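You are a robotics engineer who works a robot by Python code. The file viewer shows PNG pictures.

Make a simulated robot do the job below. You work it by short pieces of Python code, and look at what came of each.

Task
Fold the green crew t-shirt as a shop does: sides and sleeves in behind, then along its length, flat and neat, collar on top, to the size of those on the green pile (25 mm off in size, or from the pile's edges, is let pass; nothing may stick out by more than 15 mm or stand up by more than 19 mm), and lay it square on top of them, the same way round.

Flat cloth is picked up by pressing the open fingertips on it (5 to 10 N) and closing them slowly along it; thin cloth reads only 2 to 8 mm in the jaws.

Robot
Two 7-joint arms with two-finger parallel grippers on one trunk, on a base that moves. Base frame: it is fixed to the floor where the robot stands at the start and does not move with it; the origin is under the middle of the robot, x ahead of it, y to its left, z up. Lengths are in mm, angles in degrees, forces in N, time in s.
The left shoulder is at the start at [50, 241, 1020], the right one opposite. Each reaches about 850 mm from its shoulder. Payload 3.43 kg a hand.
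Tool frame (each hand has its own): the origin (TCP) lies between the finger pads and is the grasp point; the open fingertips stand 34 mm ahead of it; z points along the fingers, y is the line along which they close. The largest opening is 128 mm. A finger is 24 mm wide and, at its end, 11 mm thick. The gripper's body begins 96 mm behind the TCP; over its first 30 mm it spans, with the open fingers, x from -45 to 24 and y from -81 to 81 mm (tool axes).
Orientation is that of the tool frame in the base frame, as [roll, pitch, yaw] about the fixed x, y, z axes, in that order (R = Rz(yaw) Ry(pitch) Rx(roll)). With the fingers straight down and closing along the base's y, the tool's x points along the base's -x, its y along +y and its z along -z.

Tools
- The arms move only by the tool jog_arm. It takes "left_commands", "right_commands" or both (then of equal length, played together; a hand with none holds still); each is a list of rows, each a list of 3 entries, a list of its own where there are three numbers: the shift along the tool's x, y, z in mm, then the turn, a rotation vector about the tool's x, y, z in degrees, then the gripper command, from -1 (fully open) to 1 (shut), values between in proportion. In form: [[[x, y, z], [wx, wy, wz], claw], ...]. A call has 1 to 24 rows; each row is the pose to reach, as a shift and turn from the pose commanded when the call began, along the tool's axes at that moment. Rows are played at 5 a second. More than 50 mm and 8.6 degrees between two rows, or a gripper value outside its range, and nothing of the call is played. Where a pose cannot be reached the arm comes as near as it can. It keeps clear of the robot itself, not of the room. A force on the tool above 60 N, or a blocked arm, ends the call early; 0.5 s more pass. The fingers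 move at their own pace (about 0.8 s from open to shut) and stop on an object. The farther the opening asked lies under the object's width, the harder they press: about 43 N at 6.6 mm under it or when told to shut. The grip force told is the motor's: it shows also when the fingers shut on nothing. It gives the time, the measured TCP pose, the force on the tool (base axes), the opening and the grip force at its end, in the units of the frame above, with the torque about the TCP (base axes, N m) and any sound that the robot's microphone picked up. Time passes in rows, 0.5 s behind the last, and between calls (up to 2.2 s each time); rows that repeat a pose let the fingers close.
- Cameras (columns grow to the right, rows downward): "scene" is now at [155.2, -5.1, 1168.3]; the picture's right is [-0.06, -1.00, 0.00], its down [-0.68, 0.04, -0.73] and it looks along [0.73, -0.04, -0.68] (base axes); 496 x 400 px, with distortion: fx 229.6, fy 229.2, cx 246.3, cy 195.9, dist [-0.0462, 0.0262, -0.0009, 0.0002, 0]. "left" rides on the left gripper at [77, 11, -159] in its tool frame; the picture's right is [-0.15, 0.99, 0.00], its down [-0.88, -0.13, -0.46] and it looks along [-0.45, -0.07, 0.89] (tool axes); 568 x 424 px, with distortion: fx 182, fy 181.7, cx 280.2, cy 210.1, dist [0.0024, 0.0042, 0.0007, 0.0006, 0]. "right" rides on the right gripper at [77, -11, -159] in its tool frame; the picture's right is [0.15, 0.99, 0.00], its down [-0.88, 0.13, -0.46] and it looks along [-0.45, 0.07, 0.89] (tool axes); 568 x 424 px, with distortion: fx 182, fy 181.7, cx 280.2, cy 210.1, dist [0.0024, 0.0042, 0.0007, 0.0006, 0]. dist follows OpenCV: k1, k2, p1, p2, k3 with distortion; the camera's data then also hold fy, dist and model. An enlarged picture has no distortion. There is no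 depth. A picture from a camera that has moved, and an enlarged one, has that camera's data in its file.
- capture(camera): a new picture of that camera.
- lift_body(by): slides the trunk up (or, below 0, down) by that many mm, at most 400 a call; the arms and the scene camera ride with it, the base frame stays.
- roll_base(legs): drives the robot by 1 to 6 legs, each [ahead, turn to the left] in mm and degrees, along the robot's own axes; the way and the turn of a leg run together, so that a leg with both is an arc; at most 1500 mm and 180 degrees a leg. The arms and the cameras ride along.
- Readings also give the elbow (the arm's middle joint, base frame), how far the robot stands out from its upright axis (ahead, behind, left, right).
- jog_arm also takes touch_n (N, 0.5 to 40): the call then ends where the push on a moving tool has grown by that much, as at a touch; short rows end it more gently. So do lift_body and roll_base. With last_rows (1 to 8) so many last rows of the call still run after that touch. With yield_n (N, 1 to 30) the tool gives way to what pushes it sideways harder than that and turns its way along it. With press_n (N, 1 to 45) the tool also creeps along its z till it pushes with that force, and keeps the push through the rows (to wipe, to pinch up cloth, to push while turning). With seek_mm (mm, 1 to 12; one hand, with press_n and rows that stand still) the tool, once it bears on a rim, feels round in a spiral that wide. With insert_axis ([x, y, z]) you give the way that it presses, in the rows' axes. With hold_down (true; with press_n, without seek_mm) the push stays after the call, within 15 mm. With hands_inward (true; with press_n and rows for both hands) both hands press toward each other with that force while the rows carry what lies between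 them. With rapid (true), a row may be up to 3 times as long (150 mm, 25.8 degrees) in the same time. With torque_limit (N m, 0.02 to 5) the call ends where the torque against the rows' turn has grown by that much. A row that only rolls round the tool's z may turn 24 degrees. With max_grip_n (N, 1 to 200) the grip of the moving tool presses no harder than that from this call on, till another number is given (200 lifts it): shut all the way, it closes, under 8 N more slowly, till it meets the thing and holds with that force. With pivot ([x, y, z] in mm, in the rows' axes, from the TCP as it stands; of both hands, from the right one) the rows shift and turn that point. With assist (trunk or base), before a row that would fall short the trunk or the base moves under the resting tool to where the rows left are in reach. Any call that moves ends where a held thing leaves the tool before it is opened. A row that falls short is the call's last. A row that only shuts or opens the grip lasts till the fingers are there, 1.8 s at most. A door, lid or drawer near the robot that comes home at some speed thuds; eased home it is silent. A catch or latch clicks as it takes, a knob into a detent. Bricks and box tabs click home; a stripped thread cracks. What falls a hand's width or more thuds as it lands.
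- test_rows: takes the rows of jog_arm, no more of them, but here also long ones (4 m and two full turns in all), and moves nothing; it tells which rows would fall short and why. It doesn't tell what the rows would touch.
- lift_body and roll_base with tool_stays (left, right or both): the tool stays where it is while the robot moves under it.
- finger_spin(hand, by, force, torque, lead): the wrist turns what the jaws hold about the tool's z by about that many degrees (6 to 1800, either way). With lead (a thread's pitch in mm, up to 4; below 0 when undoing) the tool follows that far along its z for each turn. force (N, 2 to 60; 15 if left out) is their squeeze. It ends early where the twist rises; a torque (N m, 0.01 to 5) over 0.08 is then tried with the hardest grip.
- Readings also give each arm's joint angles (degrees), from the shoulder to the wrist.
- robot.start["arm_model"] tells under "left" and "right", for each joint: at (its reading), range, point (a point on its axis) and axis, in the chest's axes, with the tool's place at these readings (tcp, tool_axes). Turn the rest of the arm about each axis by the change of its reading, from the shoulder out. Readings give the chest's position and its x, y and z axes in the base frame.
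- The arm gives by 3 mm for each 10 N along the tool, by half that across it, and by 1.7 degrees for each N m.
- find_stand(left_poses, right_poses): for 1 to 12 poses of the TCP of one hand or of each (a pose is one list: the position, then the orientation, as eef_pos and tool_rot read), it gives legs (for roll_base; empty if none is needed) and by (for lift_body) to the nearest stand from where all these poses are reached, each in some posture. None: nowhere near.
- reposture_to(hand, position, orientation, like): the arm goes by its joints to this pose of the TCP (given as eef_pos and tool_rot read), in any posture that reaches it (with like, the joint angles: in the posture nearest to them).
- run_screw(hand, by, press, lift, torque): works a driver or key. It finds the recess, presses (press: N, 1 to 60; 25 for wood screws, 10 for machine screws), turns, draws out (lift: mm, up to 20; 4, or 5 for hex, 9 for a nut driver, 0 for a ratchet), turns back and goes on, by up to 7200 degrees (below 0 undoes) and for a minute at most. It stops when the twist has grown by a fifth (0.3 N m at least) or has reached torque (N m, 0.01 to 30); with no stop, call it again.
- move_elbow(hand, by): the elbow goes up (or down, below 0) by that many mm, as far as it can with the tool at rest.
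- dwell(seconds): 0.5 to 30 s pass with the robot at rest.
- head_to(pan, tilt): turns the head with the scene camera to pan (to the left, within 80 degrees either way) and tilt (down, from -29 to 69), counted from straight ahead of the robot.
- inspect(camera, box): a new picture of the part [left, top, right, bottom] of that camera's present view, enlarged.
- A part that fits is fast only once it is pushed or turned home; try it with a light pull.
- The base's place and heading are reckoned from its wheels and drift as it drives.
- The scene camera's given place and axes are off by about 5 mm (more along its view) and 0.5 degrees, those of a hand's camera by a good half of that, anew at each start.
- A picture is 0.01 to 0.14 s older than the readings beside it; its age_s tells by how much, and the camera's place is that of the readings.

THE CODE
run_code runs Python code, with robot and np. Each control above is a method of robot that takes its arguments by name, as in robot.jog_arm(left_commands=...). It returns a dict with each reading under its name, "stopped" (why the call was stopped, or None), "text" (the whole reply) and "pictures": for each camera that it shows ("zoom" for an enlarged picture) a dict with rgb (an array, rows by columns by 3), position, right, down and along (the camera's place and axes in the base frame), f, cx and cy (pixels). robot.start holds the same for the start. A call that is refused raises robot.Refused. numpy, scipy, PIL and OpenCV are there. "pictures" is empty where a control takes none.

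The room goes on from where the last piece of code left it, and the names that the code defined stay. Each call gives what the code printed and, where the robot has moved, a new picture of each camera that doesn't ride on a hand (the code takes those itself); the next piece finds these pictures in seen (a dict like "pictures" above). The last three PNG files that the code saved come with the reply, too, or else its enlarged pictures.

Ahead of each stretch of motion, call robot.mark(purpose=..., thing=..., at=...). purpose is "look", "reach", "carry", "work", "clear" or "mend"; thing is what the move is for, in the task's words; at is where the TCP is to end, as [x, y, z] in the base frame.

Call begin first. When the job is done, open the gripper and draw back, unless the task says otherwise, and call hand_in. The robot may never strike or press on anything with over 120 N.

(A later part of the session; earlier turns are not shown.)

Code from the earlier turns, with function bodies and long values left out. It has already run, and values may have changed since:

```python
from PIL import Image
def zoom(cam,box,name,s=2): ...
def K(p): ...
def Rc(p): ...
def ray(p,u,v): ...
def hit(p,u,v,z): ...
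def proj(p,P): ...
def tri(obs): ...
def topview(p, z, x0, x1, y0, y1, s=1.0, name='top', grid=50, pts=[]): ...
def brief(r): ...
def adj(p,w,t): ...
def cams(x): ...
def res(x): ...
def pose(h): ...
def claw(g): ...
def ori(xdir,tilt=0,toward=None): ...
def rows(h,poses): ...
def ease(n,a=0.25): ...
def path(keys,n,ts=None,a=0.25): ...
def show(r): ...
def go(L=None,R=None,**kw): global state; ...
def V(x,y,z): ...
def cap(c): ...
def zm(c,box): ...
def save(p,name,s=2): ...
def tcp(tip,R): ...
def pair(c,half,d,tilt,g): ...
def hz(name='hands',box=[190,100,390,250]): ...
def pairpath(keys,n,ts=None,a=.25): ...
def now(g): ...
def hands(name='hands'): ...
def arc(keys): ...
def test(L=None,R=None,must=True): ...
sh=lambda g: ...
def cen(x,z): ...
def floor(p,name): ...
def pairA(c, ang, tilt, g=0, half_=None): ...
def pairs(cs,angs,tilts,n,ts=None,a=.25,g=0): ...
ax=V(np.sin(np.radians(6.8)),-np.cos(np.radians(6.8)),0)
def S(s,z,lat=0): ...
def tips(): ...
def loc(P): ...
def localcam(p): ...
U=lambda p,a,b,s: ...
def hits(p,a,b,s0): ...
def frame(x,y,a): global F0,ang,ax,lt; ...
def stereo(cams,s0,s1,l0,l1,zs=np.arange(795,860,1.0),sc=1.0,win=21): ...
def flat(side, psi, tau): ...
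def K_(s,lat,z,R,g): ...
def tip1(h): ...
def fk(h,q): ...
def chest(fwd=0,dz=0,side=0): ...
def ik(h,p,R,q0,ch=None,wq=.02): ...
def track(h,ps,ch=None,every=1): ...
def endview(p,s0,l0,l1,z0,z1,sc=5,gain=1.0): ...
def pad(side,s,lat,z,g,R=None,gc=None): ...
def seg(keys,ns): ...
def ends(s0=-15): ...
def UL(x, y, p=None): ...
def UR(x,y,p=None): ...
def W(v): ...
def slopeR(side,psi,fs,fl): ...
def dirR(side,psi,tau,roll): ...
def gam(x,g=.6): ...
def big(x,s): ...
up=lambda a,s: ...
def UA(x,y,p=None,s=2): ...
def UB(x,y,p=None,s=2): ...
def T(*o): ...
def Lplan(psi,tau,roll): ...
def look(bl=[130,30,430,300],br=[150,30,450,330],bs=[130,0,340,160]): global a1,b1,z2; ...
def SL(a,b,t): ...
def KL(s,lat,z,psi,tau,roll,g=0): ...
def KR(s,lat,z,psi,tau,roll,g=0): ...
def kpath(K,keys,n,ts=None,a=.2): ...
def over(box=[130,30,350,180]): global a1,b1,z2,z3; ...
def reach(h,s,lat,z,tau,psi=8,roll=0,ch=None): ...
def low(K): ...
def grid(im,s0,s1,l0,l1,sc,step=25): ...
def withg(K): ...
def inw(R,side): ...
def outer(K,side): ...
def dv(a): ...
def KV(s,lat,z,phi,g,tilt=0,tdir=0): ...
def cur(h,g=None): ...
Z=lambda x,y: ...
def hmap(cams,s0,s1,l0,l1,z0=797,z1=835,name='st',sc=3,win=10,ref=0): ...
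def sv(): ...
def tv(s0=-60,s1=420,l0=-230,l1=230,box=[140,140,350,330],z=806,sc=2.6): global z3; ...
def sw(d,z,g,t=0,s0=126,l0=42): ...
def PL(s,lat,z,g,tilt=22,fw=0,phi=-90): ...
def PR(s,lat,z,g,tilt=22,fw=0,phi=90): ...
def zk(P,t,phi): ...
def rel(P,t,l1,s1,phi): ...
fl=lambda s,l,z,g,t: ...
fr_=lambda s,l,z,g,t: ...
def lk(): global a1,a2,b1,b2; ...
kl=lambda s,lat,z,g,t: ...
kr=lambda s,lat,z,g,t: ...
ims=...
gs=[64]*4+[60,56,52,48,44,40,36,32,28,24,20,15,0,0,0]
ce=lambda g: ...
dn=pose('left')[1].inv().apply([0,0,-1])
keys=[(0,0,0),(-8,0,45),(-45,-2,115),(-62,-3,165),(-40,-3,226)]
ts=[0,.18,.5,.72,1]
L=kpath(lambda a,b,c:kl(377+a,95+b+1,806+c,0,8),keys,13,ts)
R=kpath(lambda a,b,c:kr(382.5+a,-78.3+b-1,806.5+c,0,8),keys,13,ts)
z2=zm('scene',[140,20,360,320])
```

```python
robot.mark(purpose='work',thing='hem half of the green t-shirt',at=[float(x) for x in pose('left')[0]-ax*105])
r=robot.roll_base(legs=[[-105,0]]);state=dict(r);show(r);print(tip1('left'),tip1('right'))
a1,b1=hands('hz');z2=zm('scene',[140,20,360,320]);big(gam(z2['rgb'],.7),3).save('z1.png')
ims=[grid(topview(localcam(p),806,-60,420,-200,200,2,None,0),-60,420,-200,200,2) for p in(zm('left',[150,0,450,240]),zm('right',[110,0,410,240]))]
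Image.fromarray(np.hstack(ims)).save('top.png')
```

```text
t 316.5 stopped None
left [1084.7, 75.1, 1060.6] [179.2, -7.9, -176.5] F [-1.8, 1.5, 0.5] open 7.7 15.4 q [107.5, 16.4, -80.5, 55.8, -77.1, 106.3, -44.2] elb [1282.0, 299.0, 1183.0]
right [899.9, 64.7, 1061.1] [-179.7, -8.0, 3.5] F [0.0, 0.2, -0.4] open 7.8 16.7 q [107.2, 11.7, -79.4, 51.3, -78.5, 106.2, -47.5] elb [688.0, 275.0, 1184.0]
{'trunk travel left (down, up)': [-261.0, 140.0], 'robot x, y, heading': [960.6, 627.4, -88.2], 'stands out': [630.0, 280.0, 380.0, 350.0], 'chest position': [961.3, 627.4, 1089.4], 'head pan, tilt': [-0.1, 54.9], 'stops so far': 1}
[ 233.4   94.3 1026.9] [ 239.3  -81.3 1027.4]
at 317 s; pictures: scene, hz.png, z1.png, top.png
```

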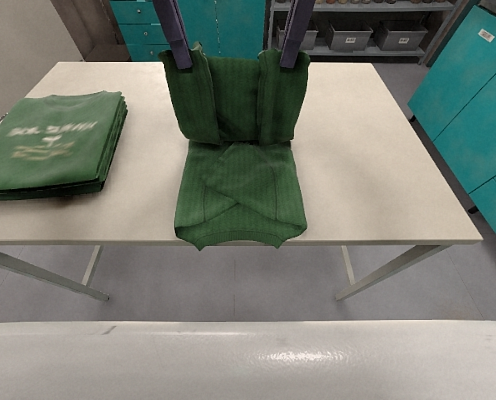

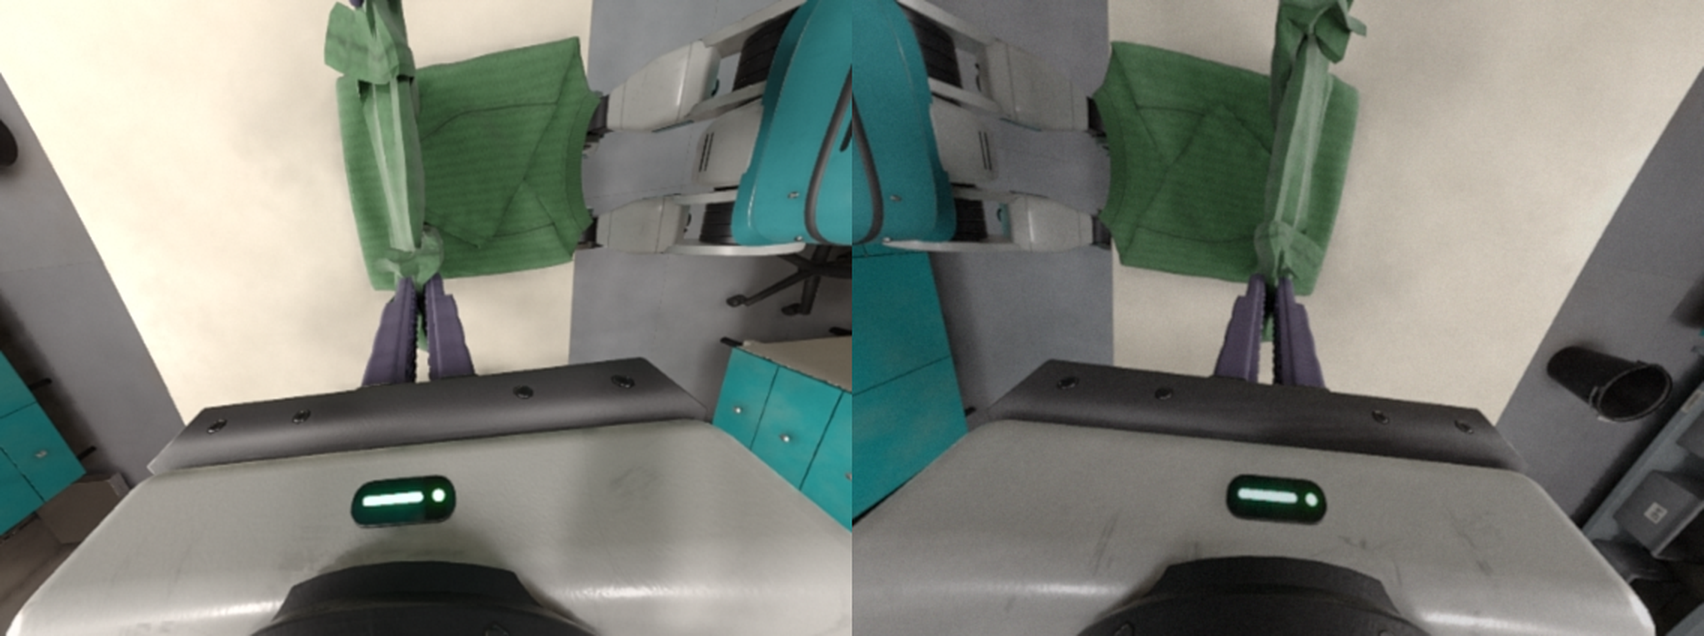

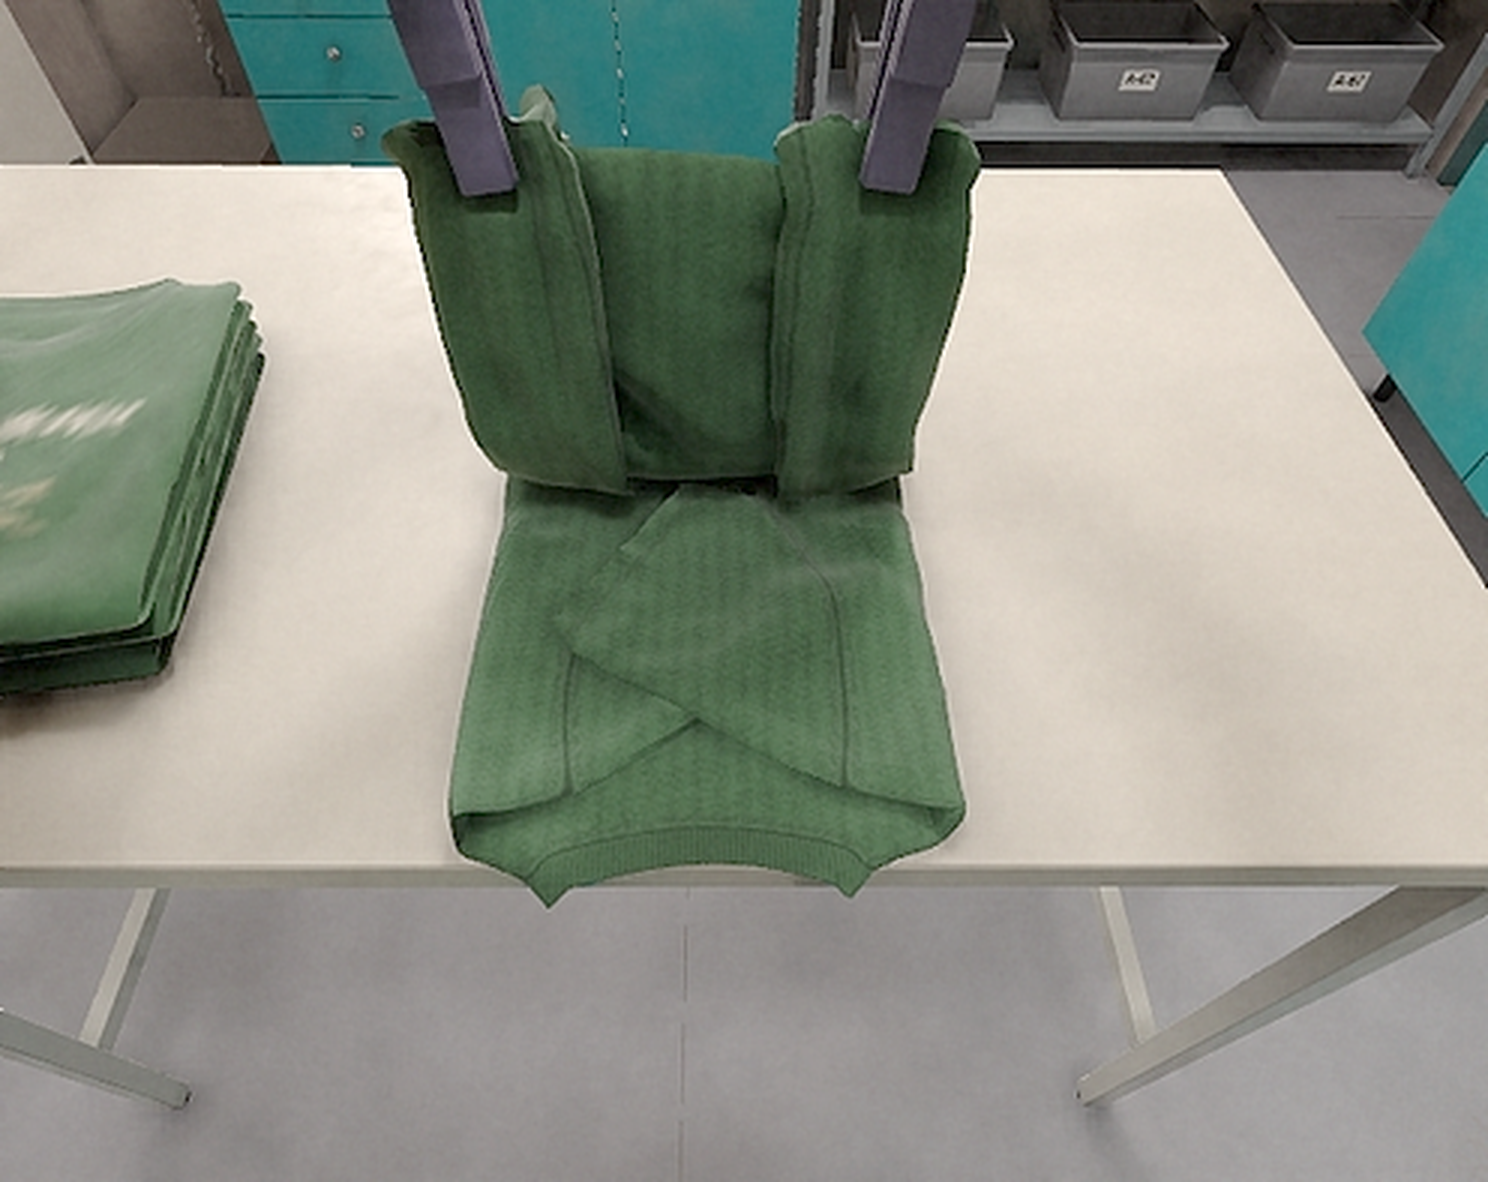

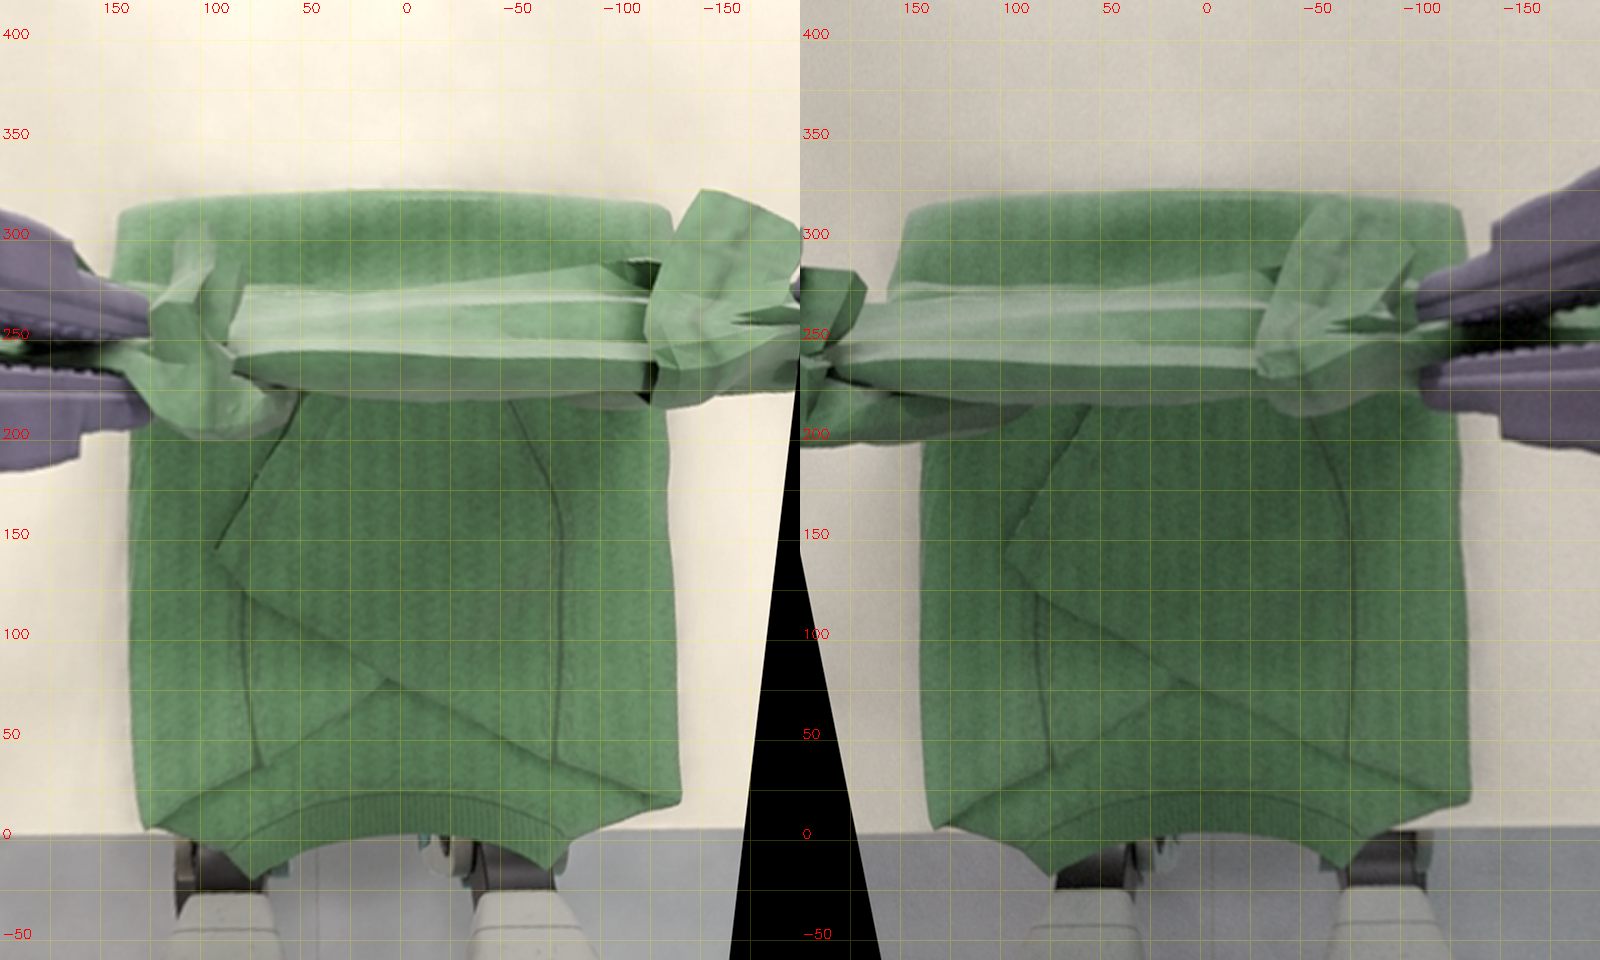

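```python
kl2=lambda s,lat,z,g,fw:PL(s,lat,z,g,8,fw,-88)
kr2=lambda s,lat,z,g,fw:PR(s,lat,z,g,8,fw,92)
KL_=[(233.4,94.3,1027,0,0),(293,96,1063,0,14),(337,97,1070,0,22),(339,97,1052,0,23),(287,95,1022,0,21),(240,93,986,0,17),(187,91,940,0,12)]
KR_=[(239.3,-81.3,1027.4,0,0),(298,-80,1064,0,14),(340,-79,1071,0,22),(342,-79,1053,0,23),(290,-81,1023,0,21),(242,-83,987,0,17),(188,-85,941,0,12)]
ts=[0,.2,.38,.48,.66,.82,1]
L=kpath(kl2,KL_,24,ts,.12);R=kpath(kr2,KR_,24,ts,.12)
test(L,R)
robot.mark(purpose='work',thing='hem half of the green t-shirt',at=[float(x) for x in L[-1][0]])
go(L,R);print(tip1('left'),tip1('right'))
def lk2(z=806):
    global a1,b1,z2
    a1,b1=hands('hz');z2=zm('scene',[140,60,360,300]);big(gam(z2['rgb'],.7),3).save('z1.png')
    ims=[grid(topview(localcam(p),z,-60,420,-200,200,2,None,0),-60,420,-200,200,2) for p in(a1,b1)]
    Image.fromarray(np.hstack(ims)).save('top.png')
lk2()
```

```text
every row is in reach
t 322.8 stopped None
left [1080.1, 129.1, 972.2] [-168.2, -8.2, -178.2] F [-1.4, 1.4, 0.9] open 7.5 14.1 q [100.3, 33.4, -83.3, 97.6, -87.0, 88.8, -24.1] elb [1366.0, 325.0, 1140.0]
right [894.2, 123.3, 973.5] [167.9, -7.6, 5.1] F [0.8, 0.3, 0.6] open 7.8 16.6 q [100.2, 30.2, -82.9, 96.0, -87.4, 89.0, -25.7] elb [592.0, 293.0, 1141.0]
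{"left joints allow a turn about the tool's z of": [140.0, -200.0], "right joints allow a turn about the tool's z of": [200.0, -140.0], 'trunk travel left (down, up)': [-261.0, 140.0], 'robot x, y, heading': [962.0, 626.3, -88.2], 'stands out': [550.0, 280.0, 460.0, 440.0], 'chest position': [961.3, 627.6, 1089.4], 'head pan, tilt': [-0.1, 54.9], 'stops so far': 1}
[186.6  91.  939.3] [187.7 -85.4 940.5]
at 323 s; pictures: scene, hz.png, z1.png, top.png
```

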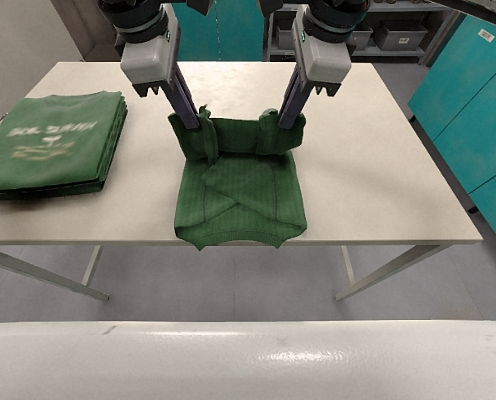

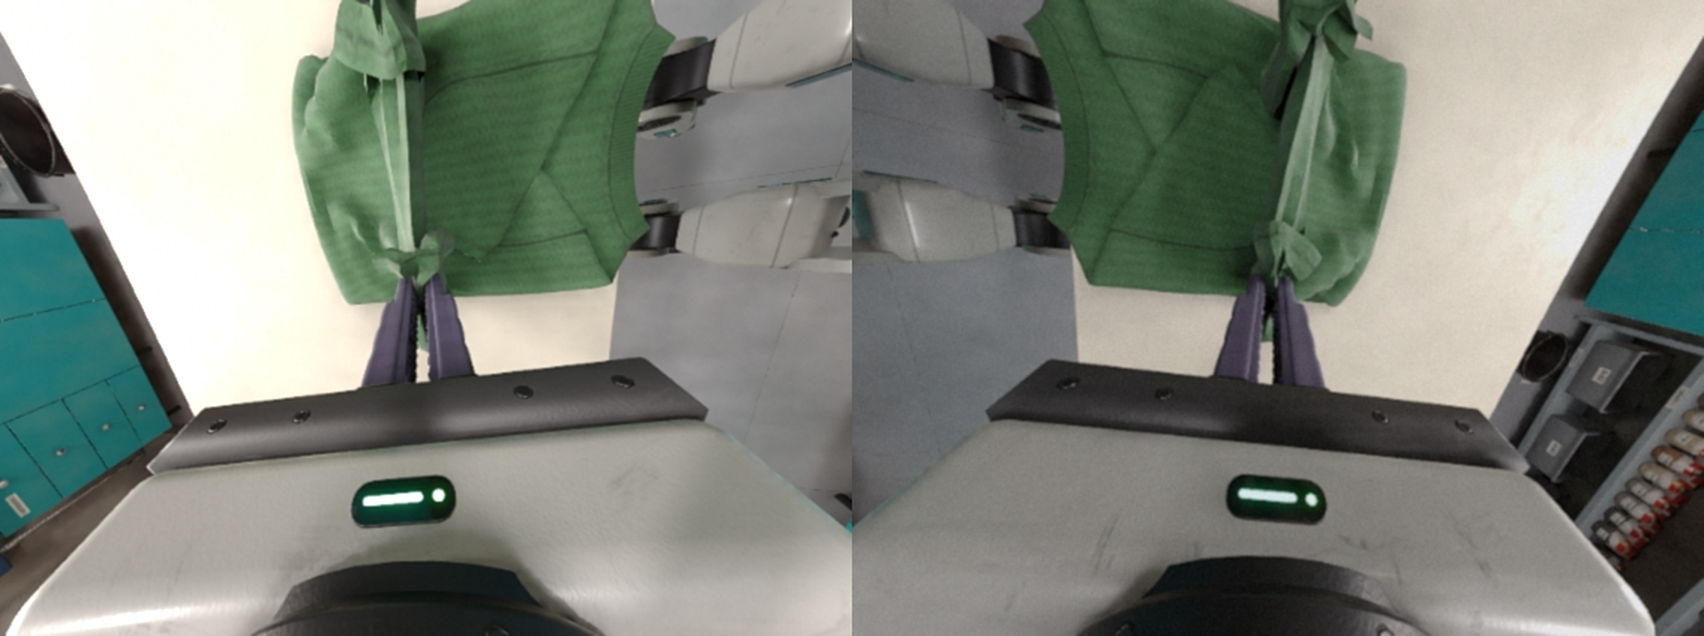

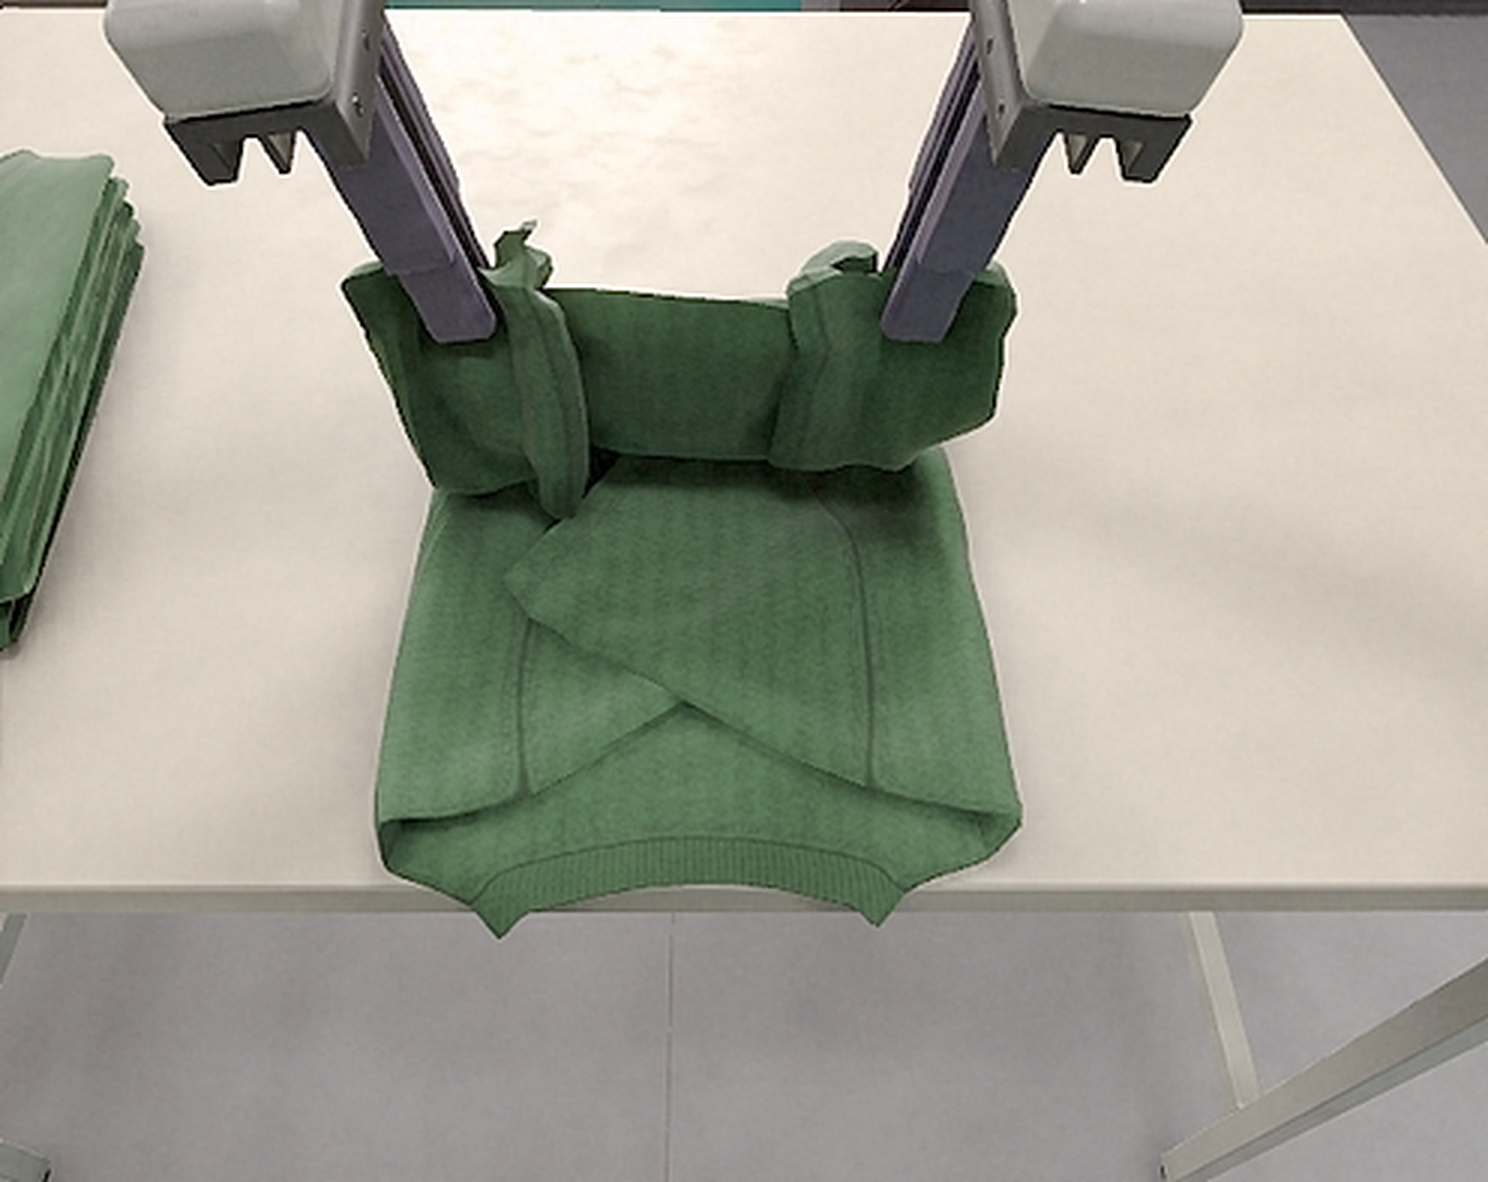

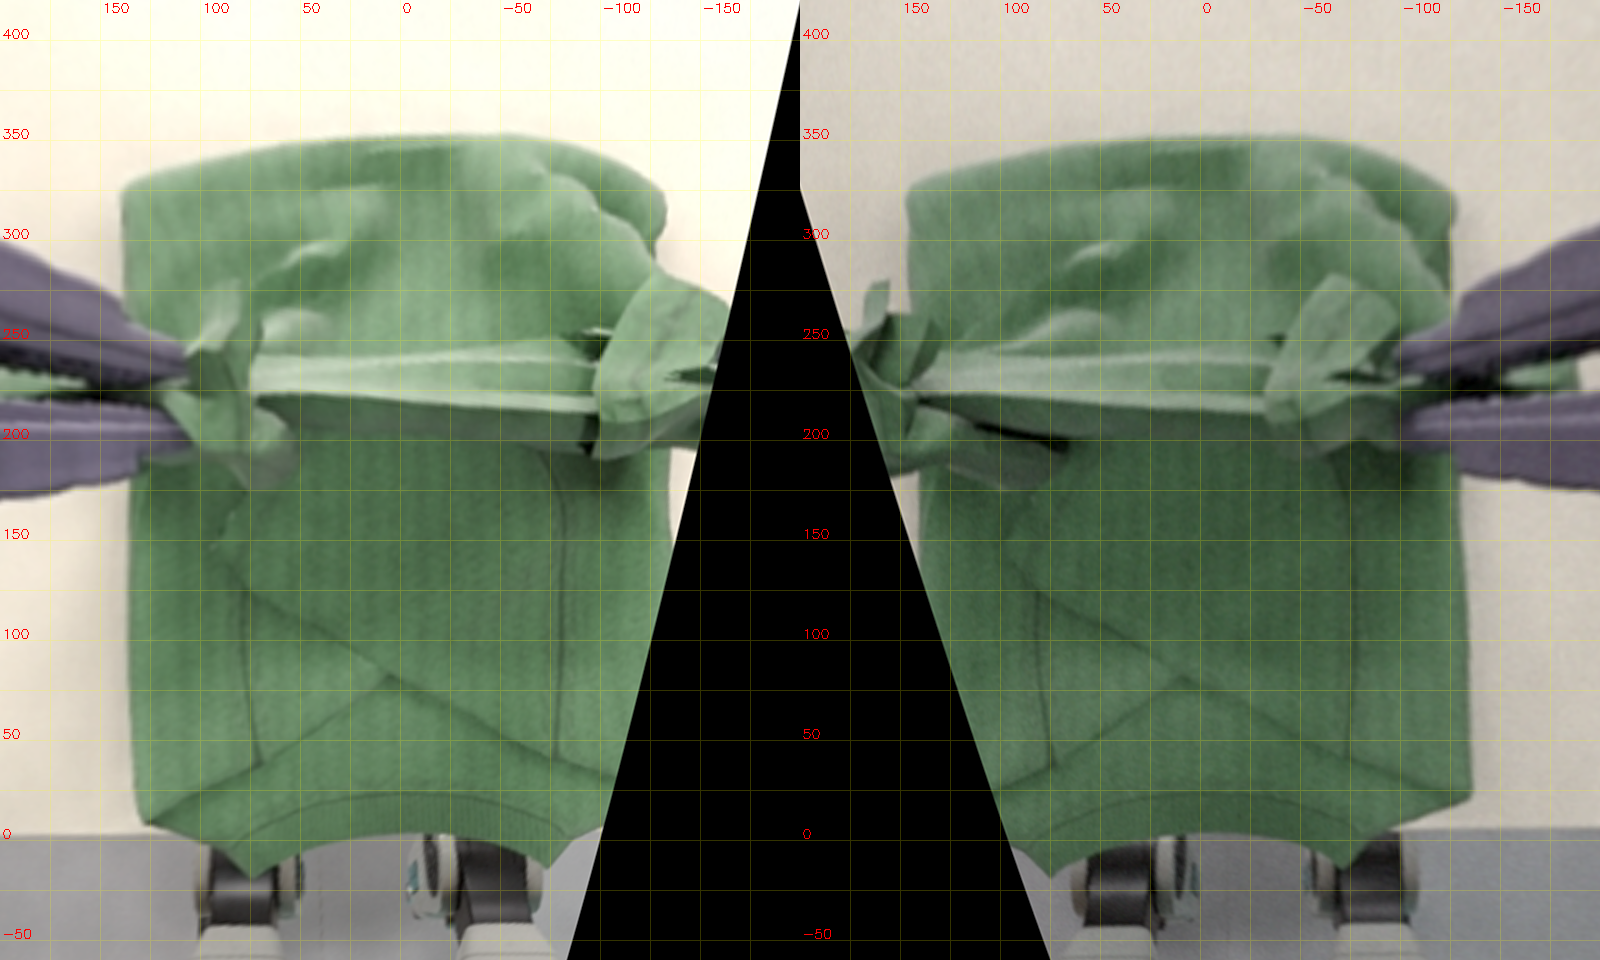

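```python
a1=zm('left',[180,0,330,220]);b1=zm('right',[240,0,390,220])
Image.fromarray(gam(np.vstack([np.rot90(a1['rgb'],-1),np.rot90(b1['rgb'],1)]),.9)).resize((1100,1500),Image.LANCZOS).save('hz.png')
z2=zm('scene',[160,90,320,200]);big(gam(z2['rgb'],.55),3).save('z1.png')
zz=hmap([a1,b1],220,370,-160,170,797,870,'top',sc=2.6)
```

```text
at 323 s; pictures: hz.png, z1.png, top.png
```

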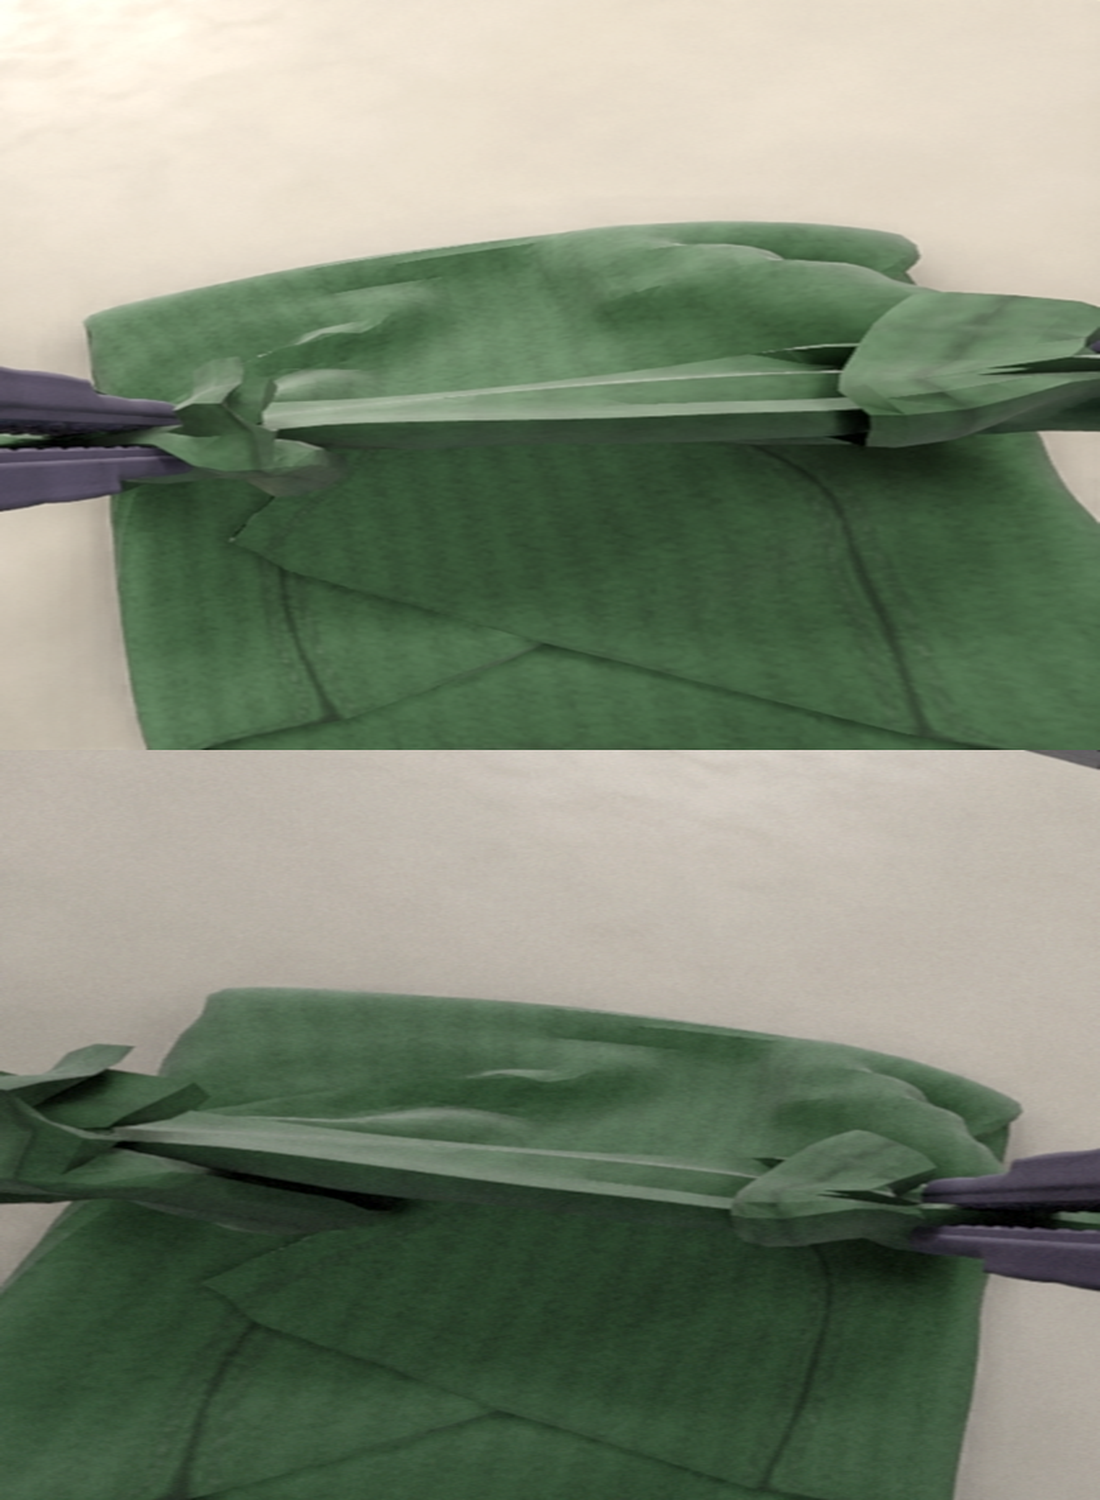

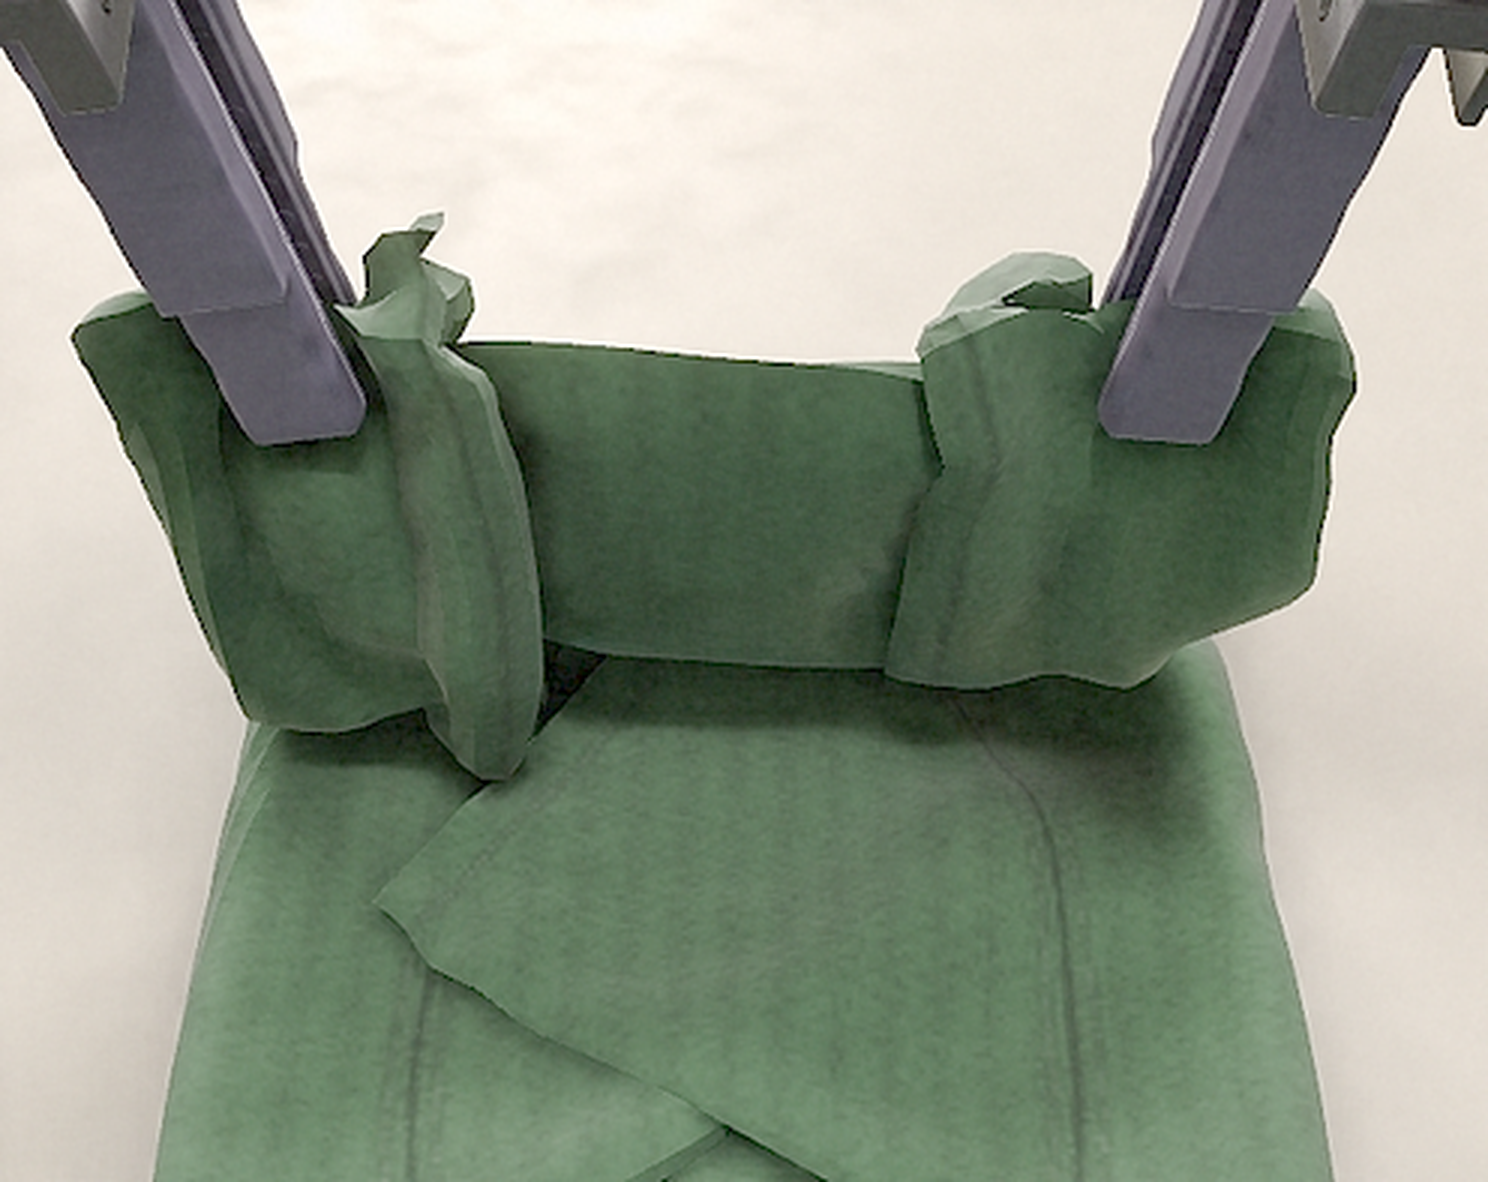

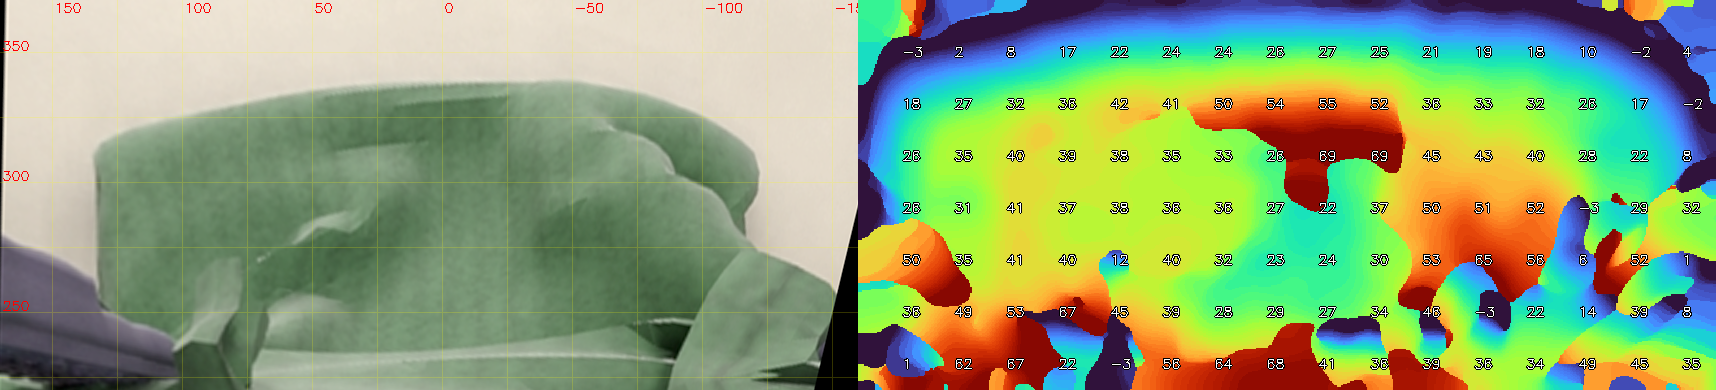

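```python
KL_=[(186.6,91,939.3,0,12),(235,93,1015,0,17),(285,95,1088,0,26),(335,97,1088,0,36),(392,98,1056,0,44)]
KR_=[(187.7,-85.4,940.5,0,12),(238,-83,1016,0,17),(288,-81,1090,0,26),(338,-79,1090,0,36),(396,-78,1058,0,44)]
ts=[0,.3,.6,.78,1]
L=kpath(kl2,KL_,18,ts,.15);R=kpath(kr2,KR_,18,ts,.15)
test(L,R)
robot.mark(purpose='mend',thing='hem half of the green t-shirt',at=[float(x) for x in L[-1][0]])
go(L,R);print(tip1('left'),tip1('right'))
a1,b1=hands('hz');z2=zm('scene',[150,10,340,210]);big(gam(z2['rgb'],.6),3).save('z1.png')
```

```text
every row is in reach
t 327.3 stopped None
left [1091.8, -59.9, 1080.3] [-135.9, -7.2, 177.2] F [-0.1, 2.5, -0.2] open 7.3 13.3 q [105.2, 24.7, -84.7, 72.9, -107.5, 69.7, -40.1] elb [1324.0, 310.0, 1168.0]
right [907.0, -67.2, 1082.9] [135.3, -4.1, 8.5] F [0.0, -0.8, -0.8] open 7.7 15.6 q [105.3, 19.4, -84.6, 70.0, -109.6, 70.8, -41.2] elb [647.0, 280.0, 1171.0]
{"left joints allow a turn about the tool's z of": [130.0, -220.0], "right joints allow a turn about the tool's z of": [240.0, -130.0], 'trunk travel left (down, up)': [-261.0, 140.0], 'robot x, y, heading': [962.0, 626.3, -88.2], 'stands out': [730.0, 280.0, 420.0, 390.0], 'chest position': [961.3, 627.5, 1090.0], 'head pan, tilt': [-0.1, 54.9], 'stops so far': 1}
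[ 392.3   98.  1056.1] [ 395.2  -77.4 1058.8]
at 328 s; pictures: scene, hz.png, z1.png
```

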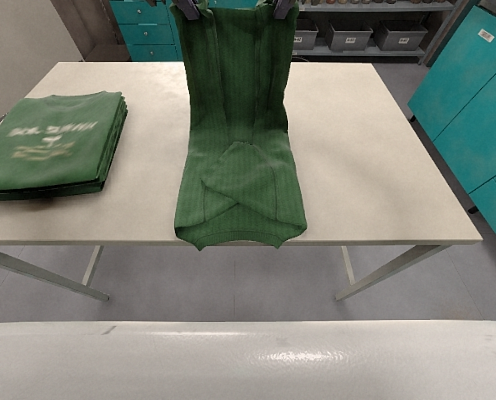

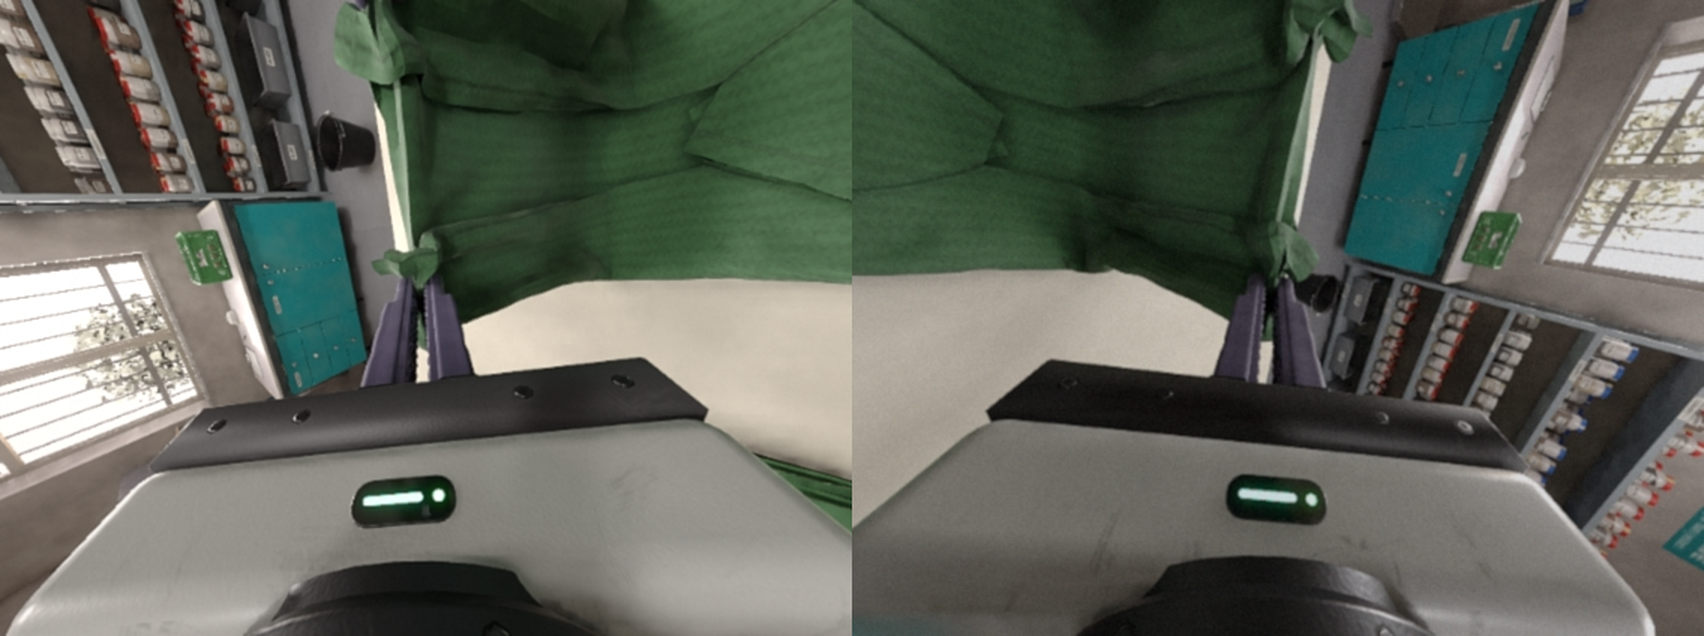

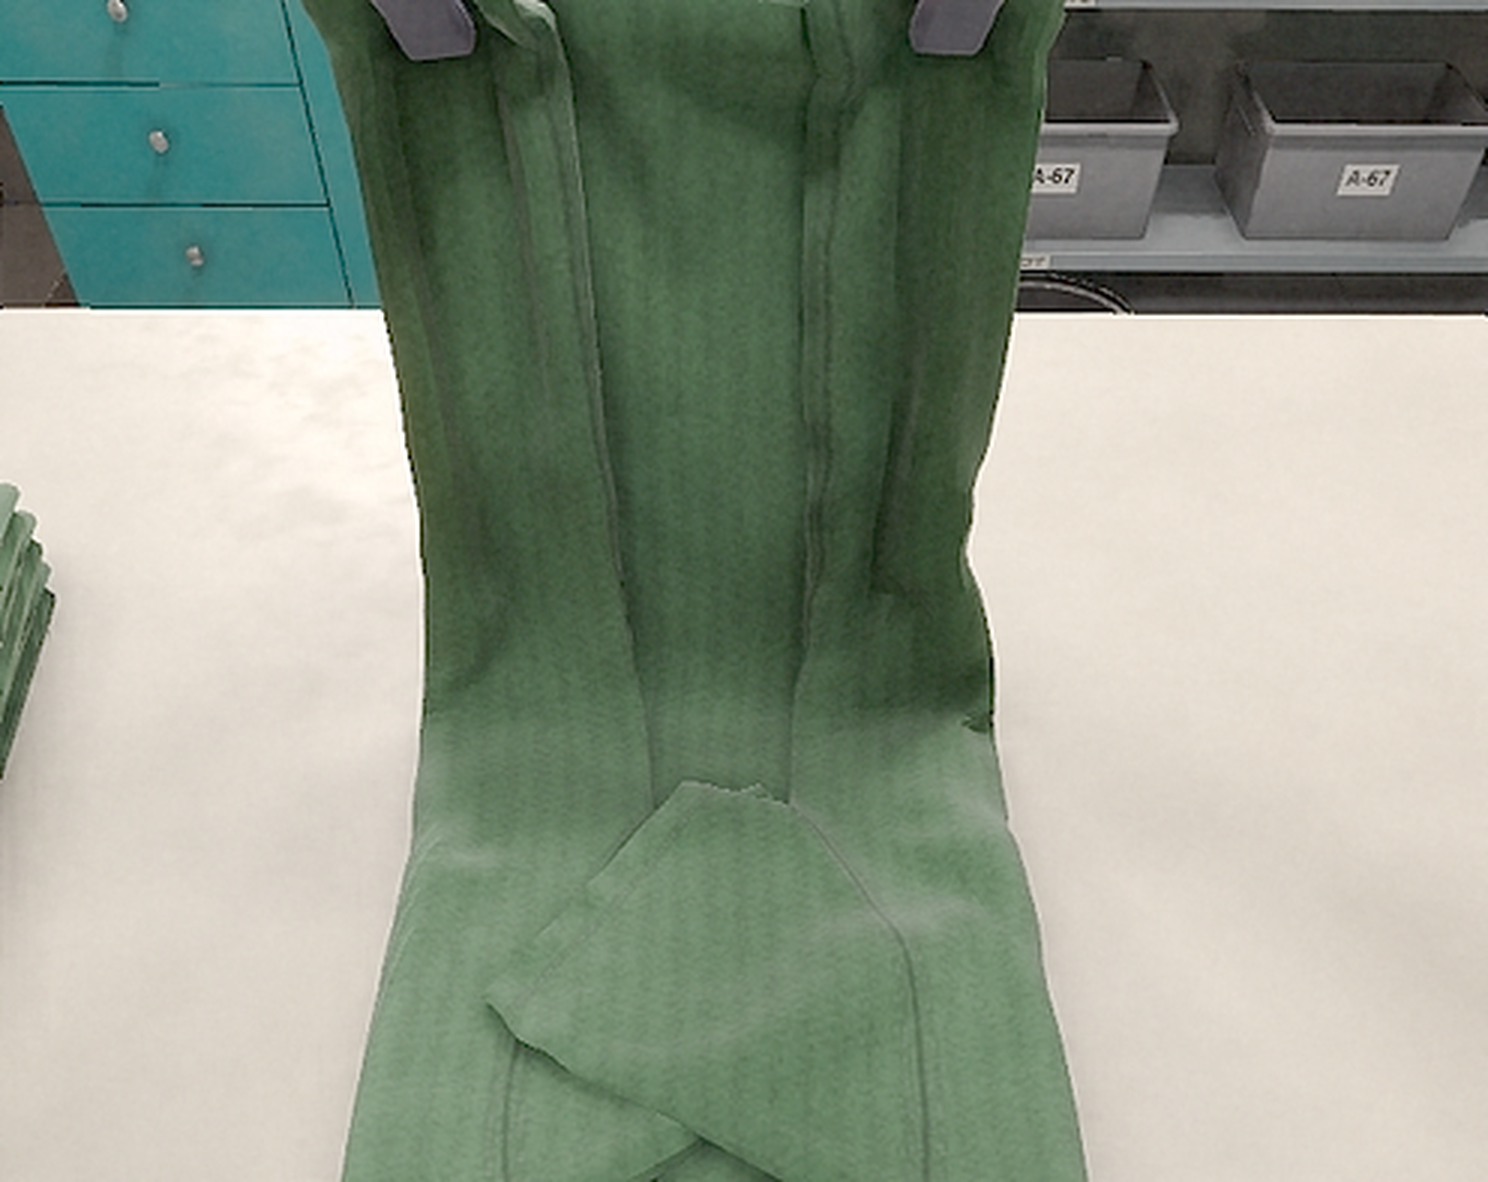

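```python
KL_=[(392.3,98,1056.1,0,44),(350,97,1052,0,34),(300,96,1037,0,24),(250,94,1014,0,15)]
KR_=[(395.2,-77.4,1058.8,0,44),(353,-79,1053,0,34),(303,-80.5,1038,0,24),(252,-82.5,1015,0,15)]
L=kpath(kl2,KL_,11,None,.2);R=kpath(kr2,KR_,11,None,.2)
test(L,R)
robot.mark(purpose='work',thing='hem half of the green t-shirt',at=[float(x) for x in L[-1][0]])
go(L,R);print(tip1('left'),tip1('right'))
lk2(815);z2=zm('scene',[150,20,340,220]);big(gam(z2['rgb'],.6),3).save('z1.png')
```

```text
every row is in reach
t 330.4 stopped None
left [1084.5, 67.3, 1046.5] [-165.2, -8.2, -178.8] F [0.1, 1.3, 1.0] open 7.1 13.3 q [106.2, 25.9, -80.9, 77.8, -85.9, 93.3, -36.0] elb [1330.0, 314.0, 1173.0]
right [899.0, 60.8, 1048.0] [164.5, -7.1, 5.2] F [0.8, 0.4, 0.7] open 7.5 15.3 q [106.5, 22.1, -81.1, 75.9, -86.5, 93.1, -37.1] elb [633.0, 285.0, 1177.0]
{"left joints allow a turn about the tool's z of": [130.0, -210.0], "right joints allow a turn about the tool's z of": [210.0, -130.0], 'trunk travel left (down, up)': [-261.0, 140.0], 'robot x, y, heading': [962.0, 626.3, -88.2], 'stands out': [600.0, 280.0, 430.0, 410.0], 'chest position': [961.4, 627.5, 1089.9], 'head pan, tilt': [-0.1, 54.9], 'stops so far': 1}
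[ 250.2   93.9 1014. ] [ 252.3  -82.3 1015.5]
at 331 s; pictures: scene, hz.png, top.png, z1.png
```

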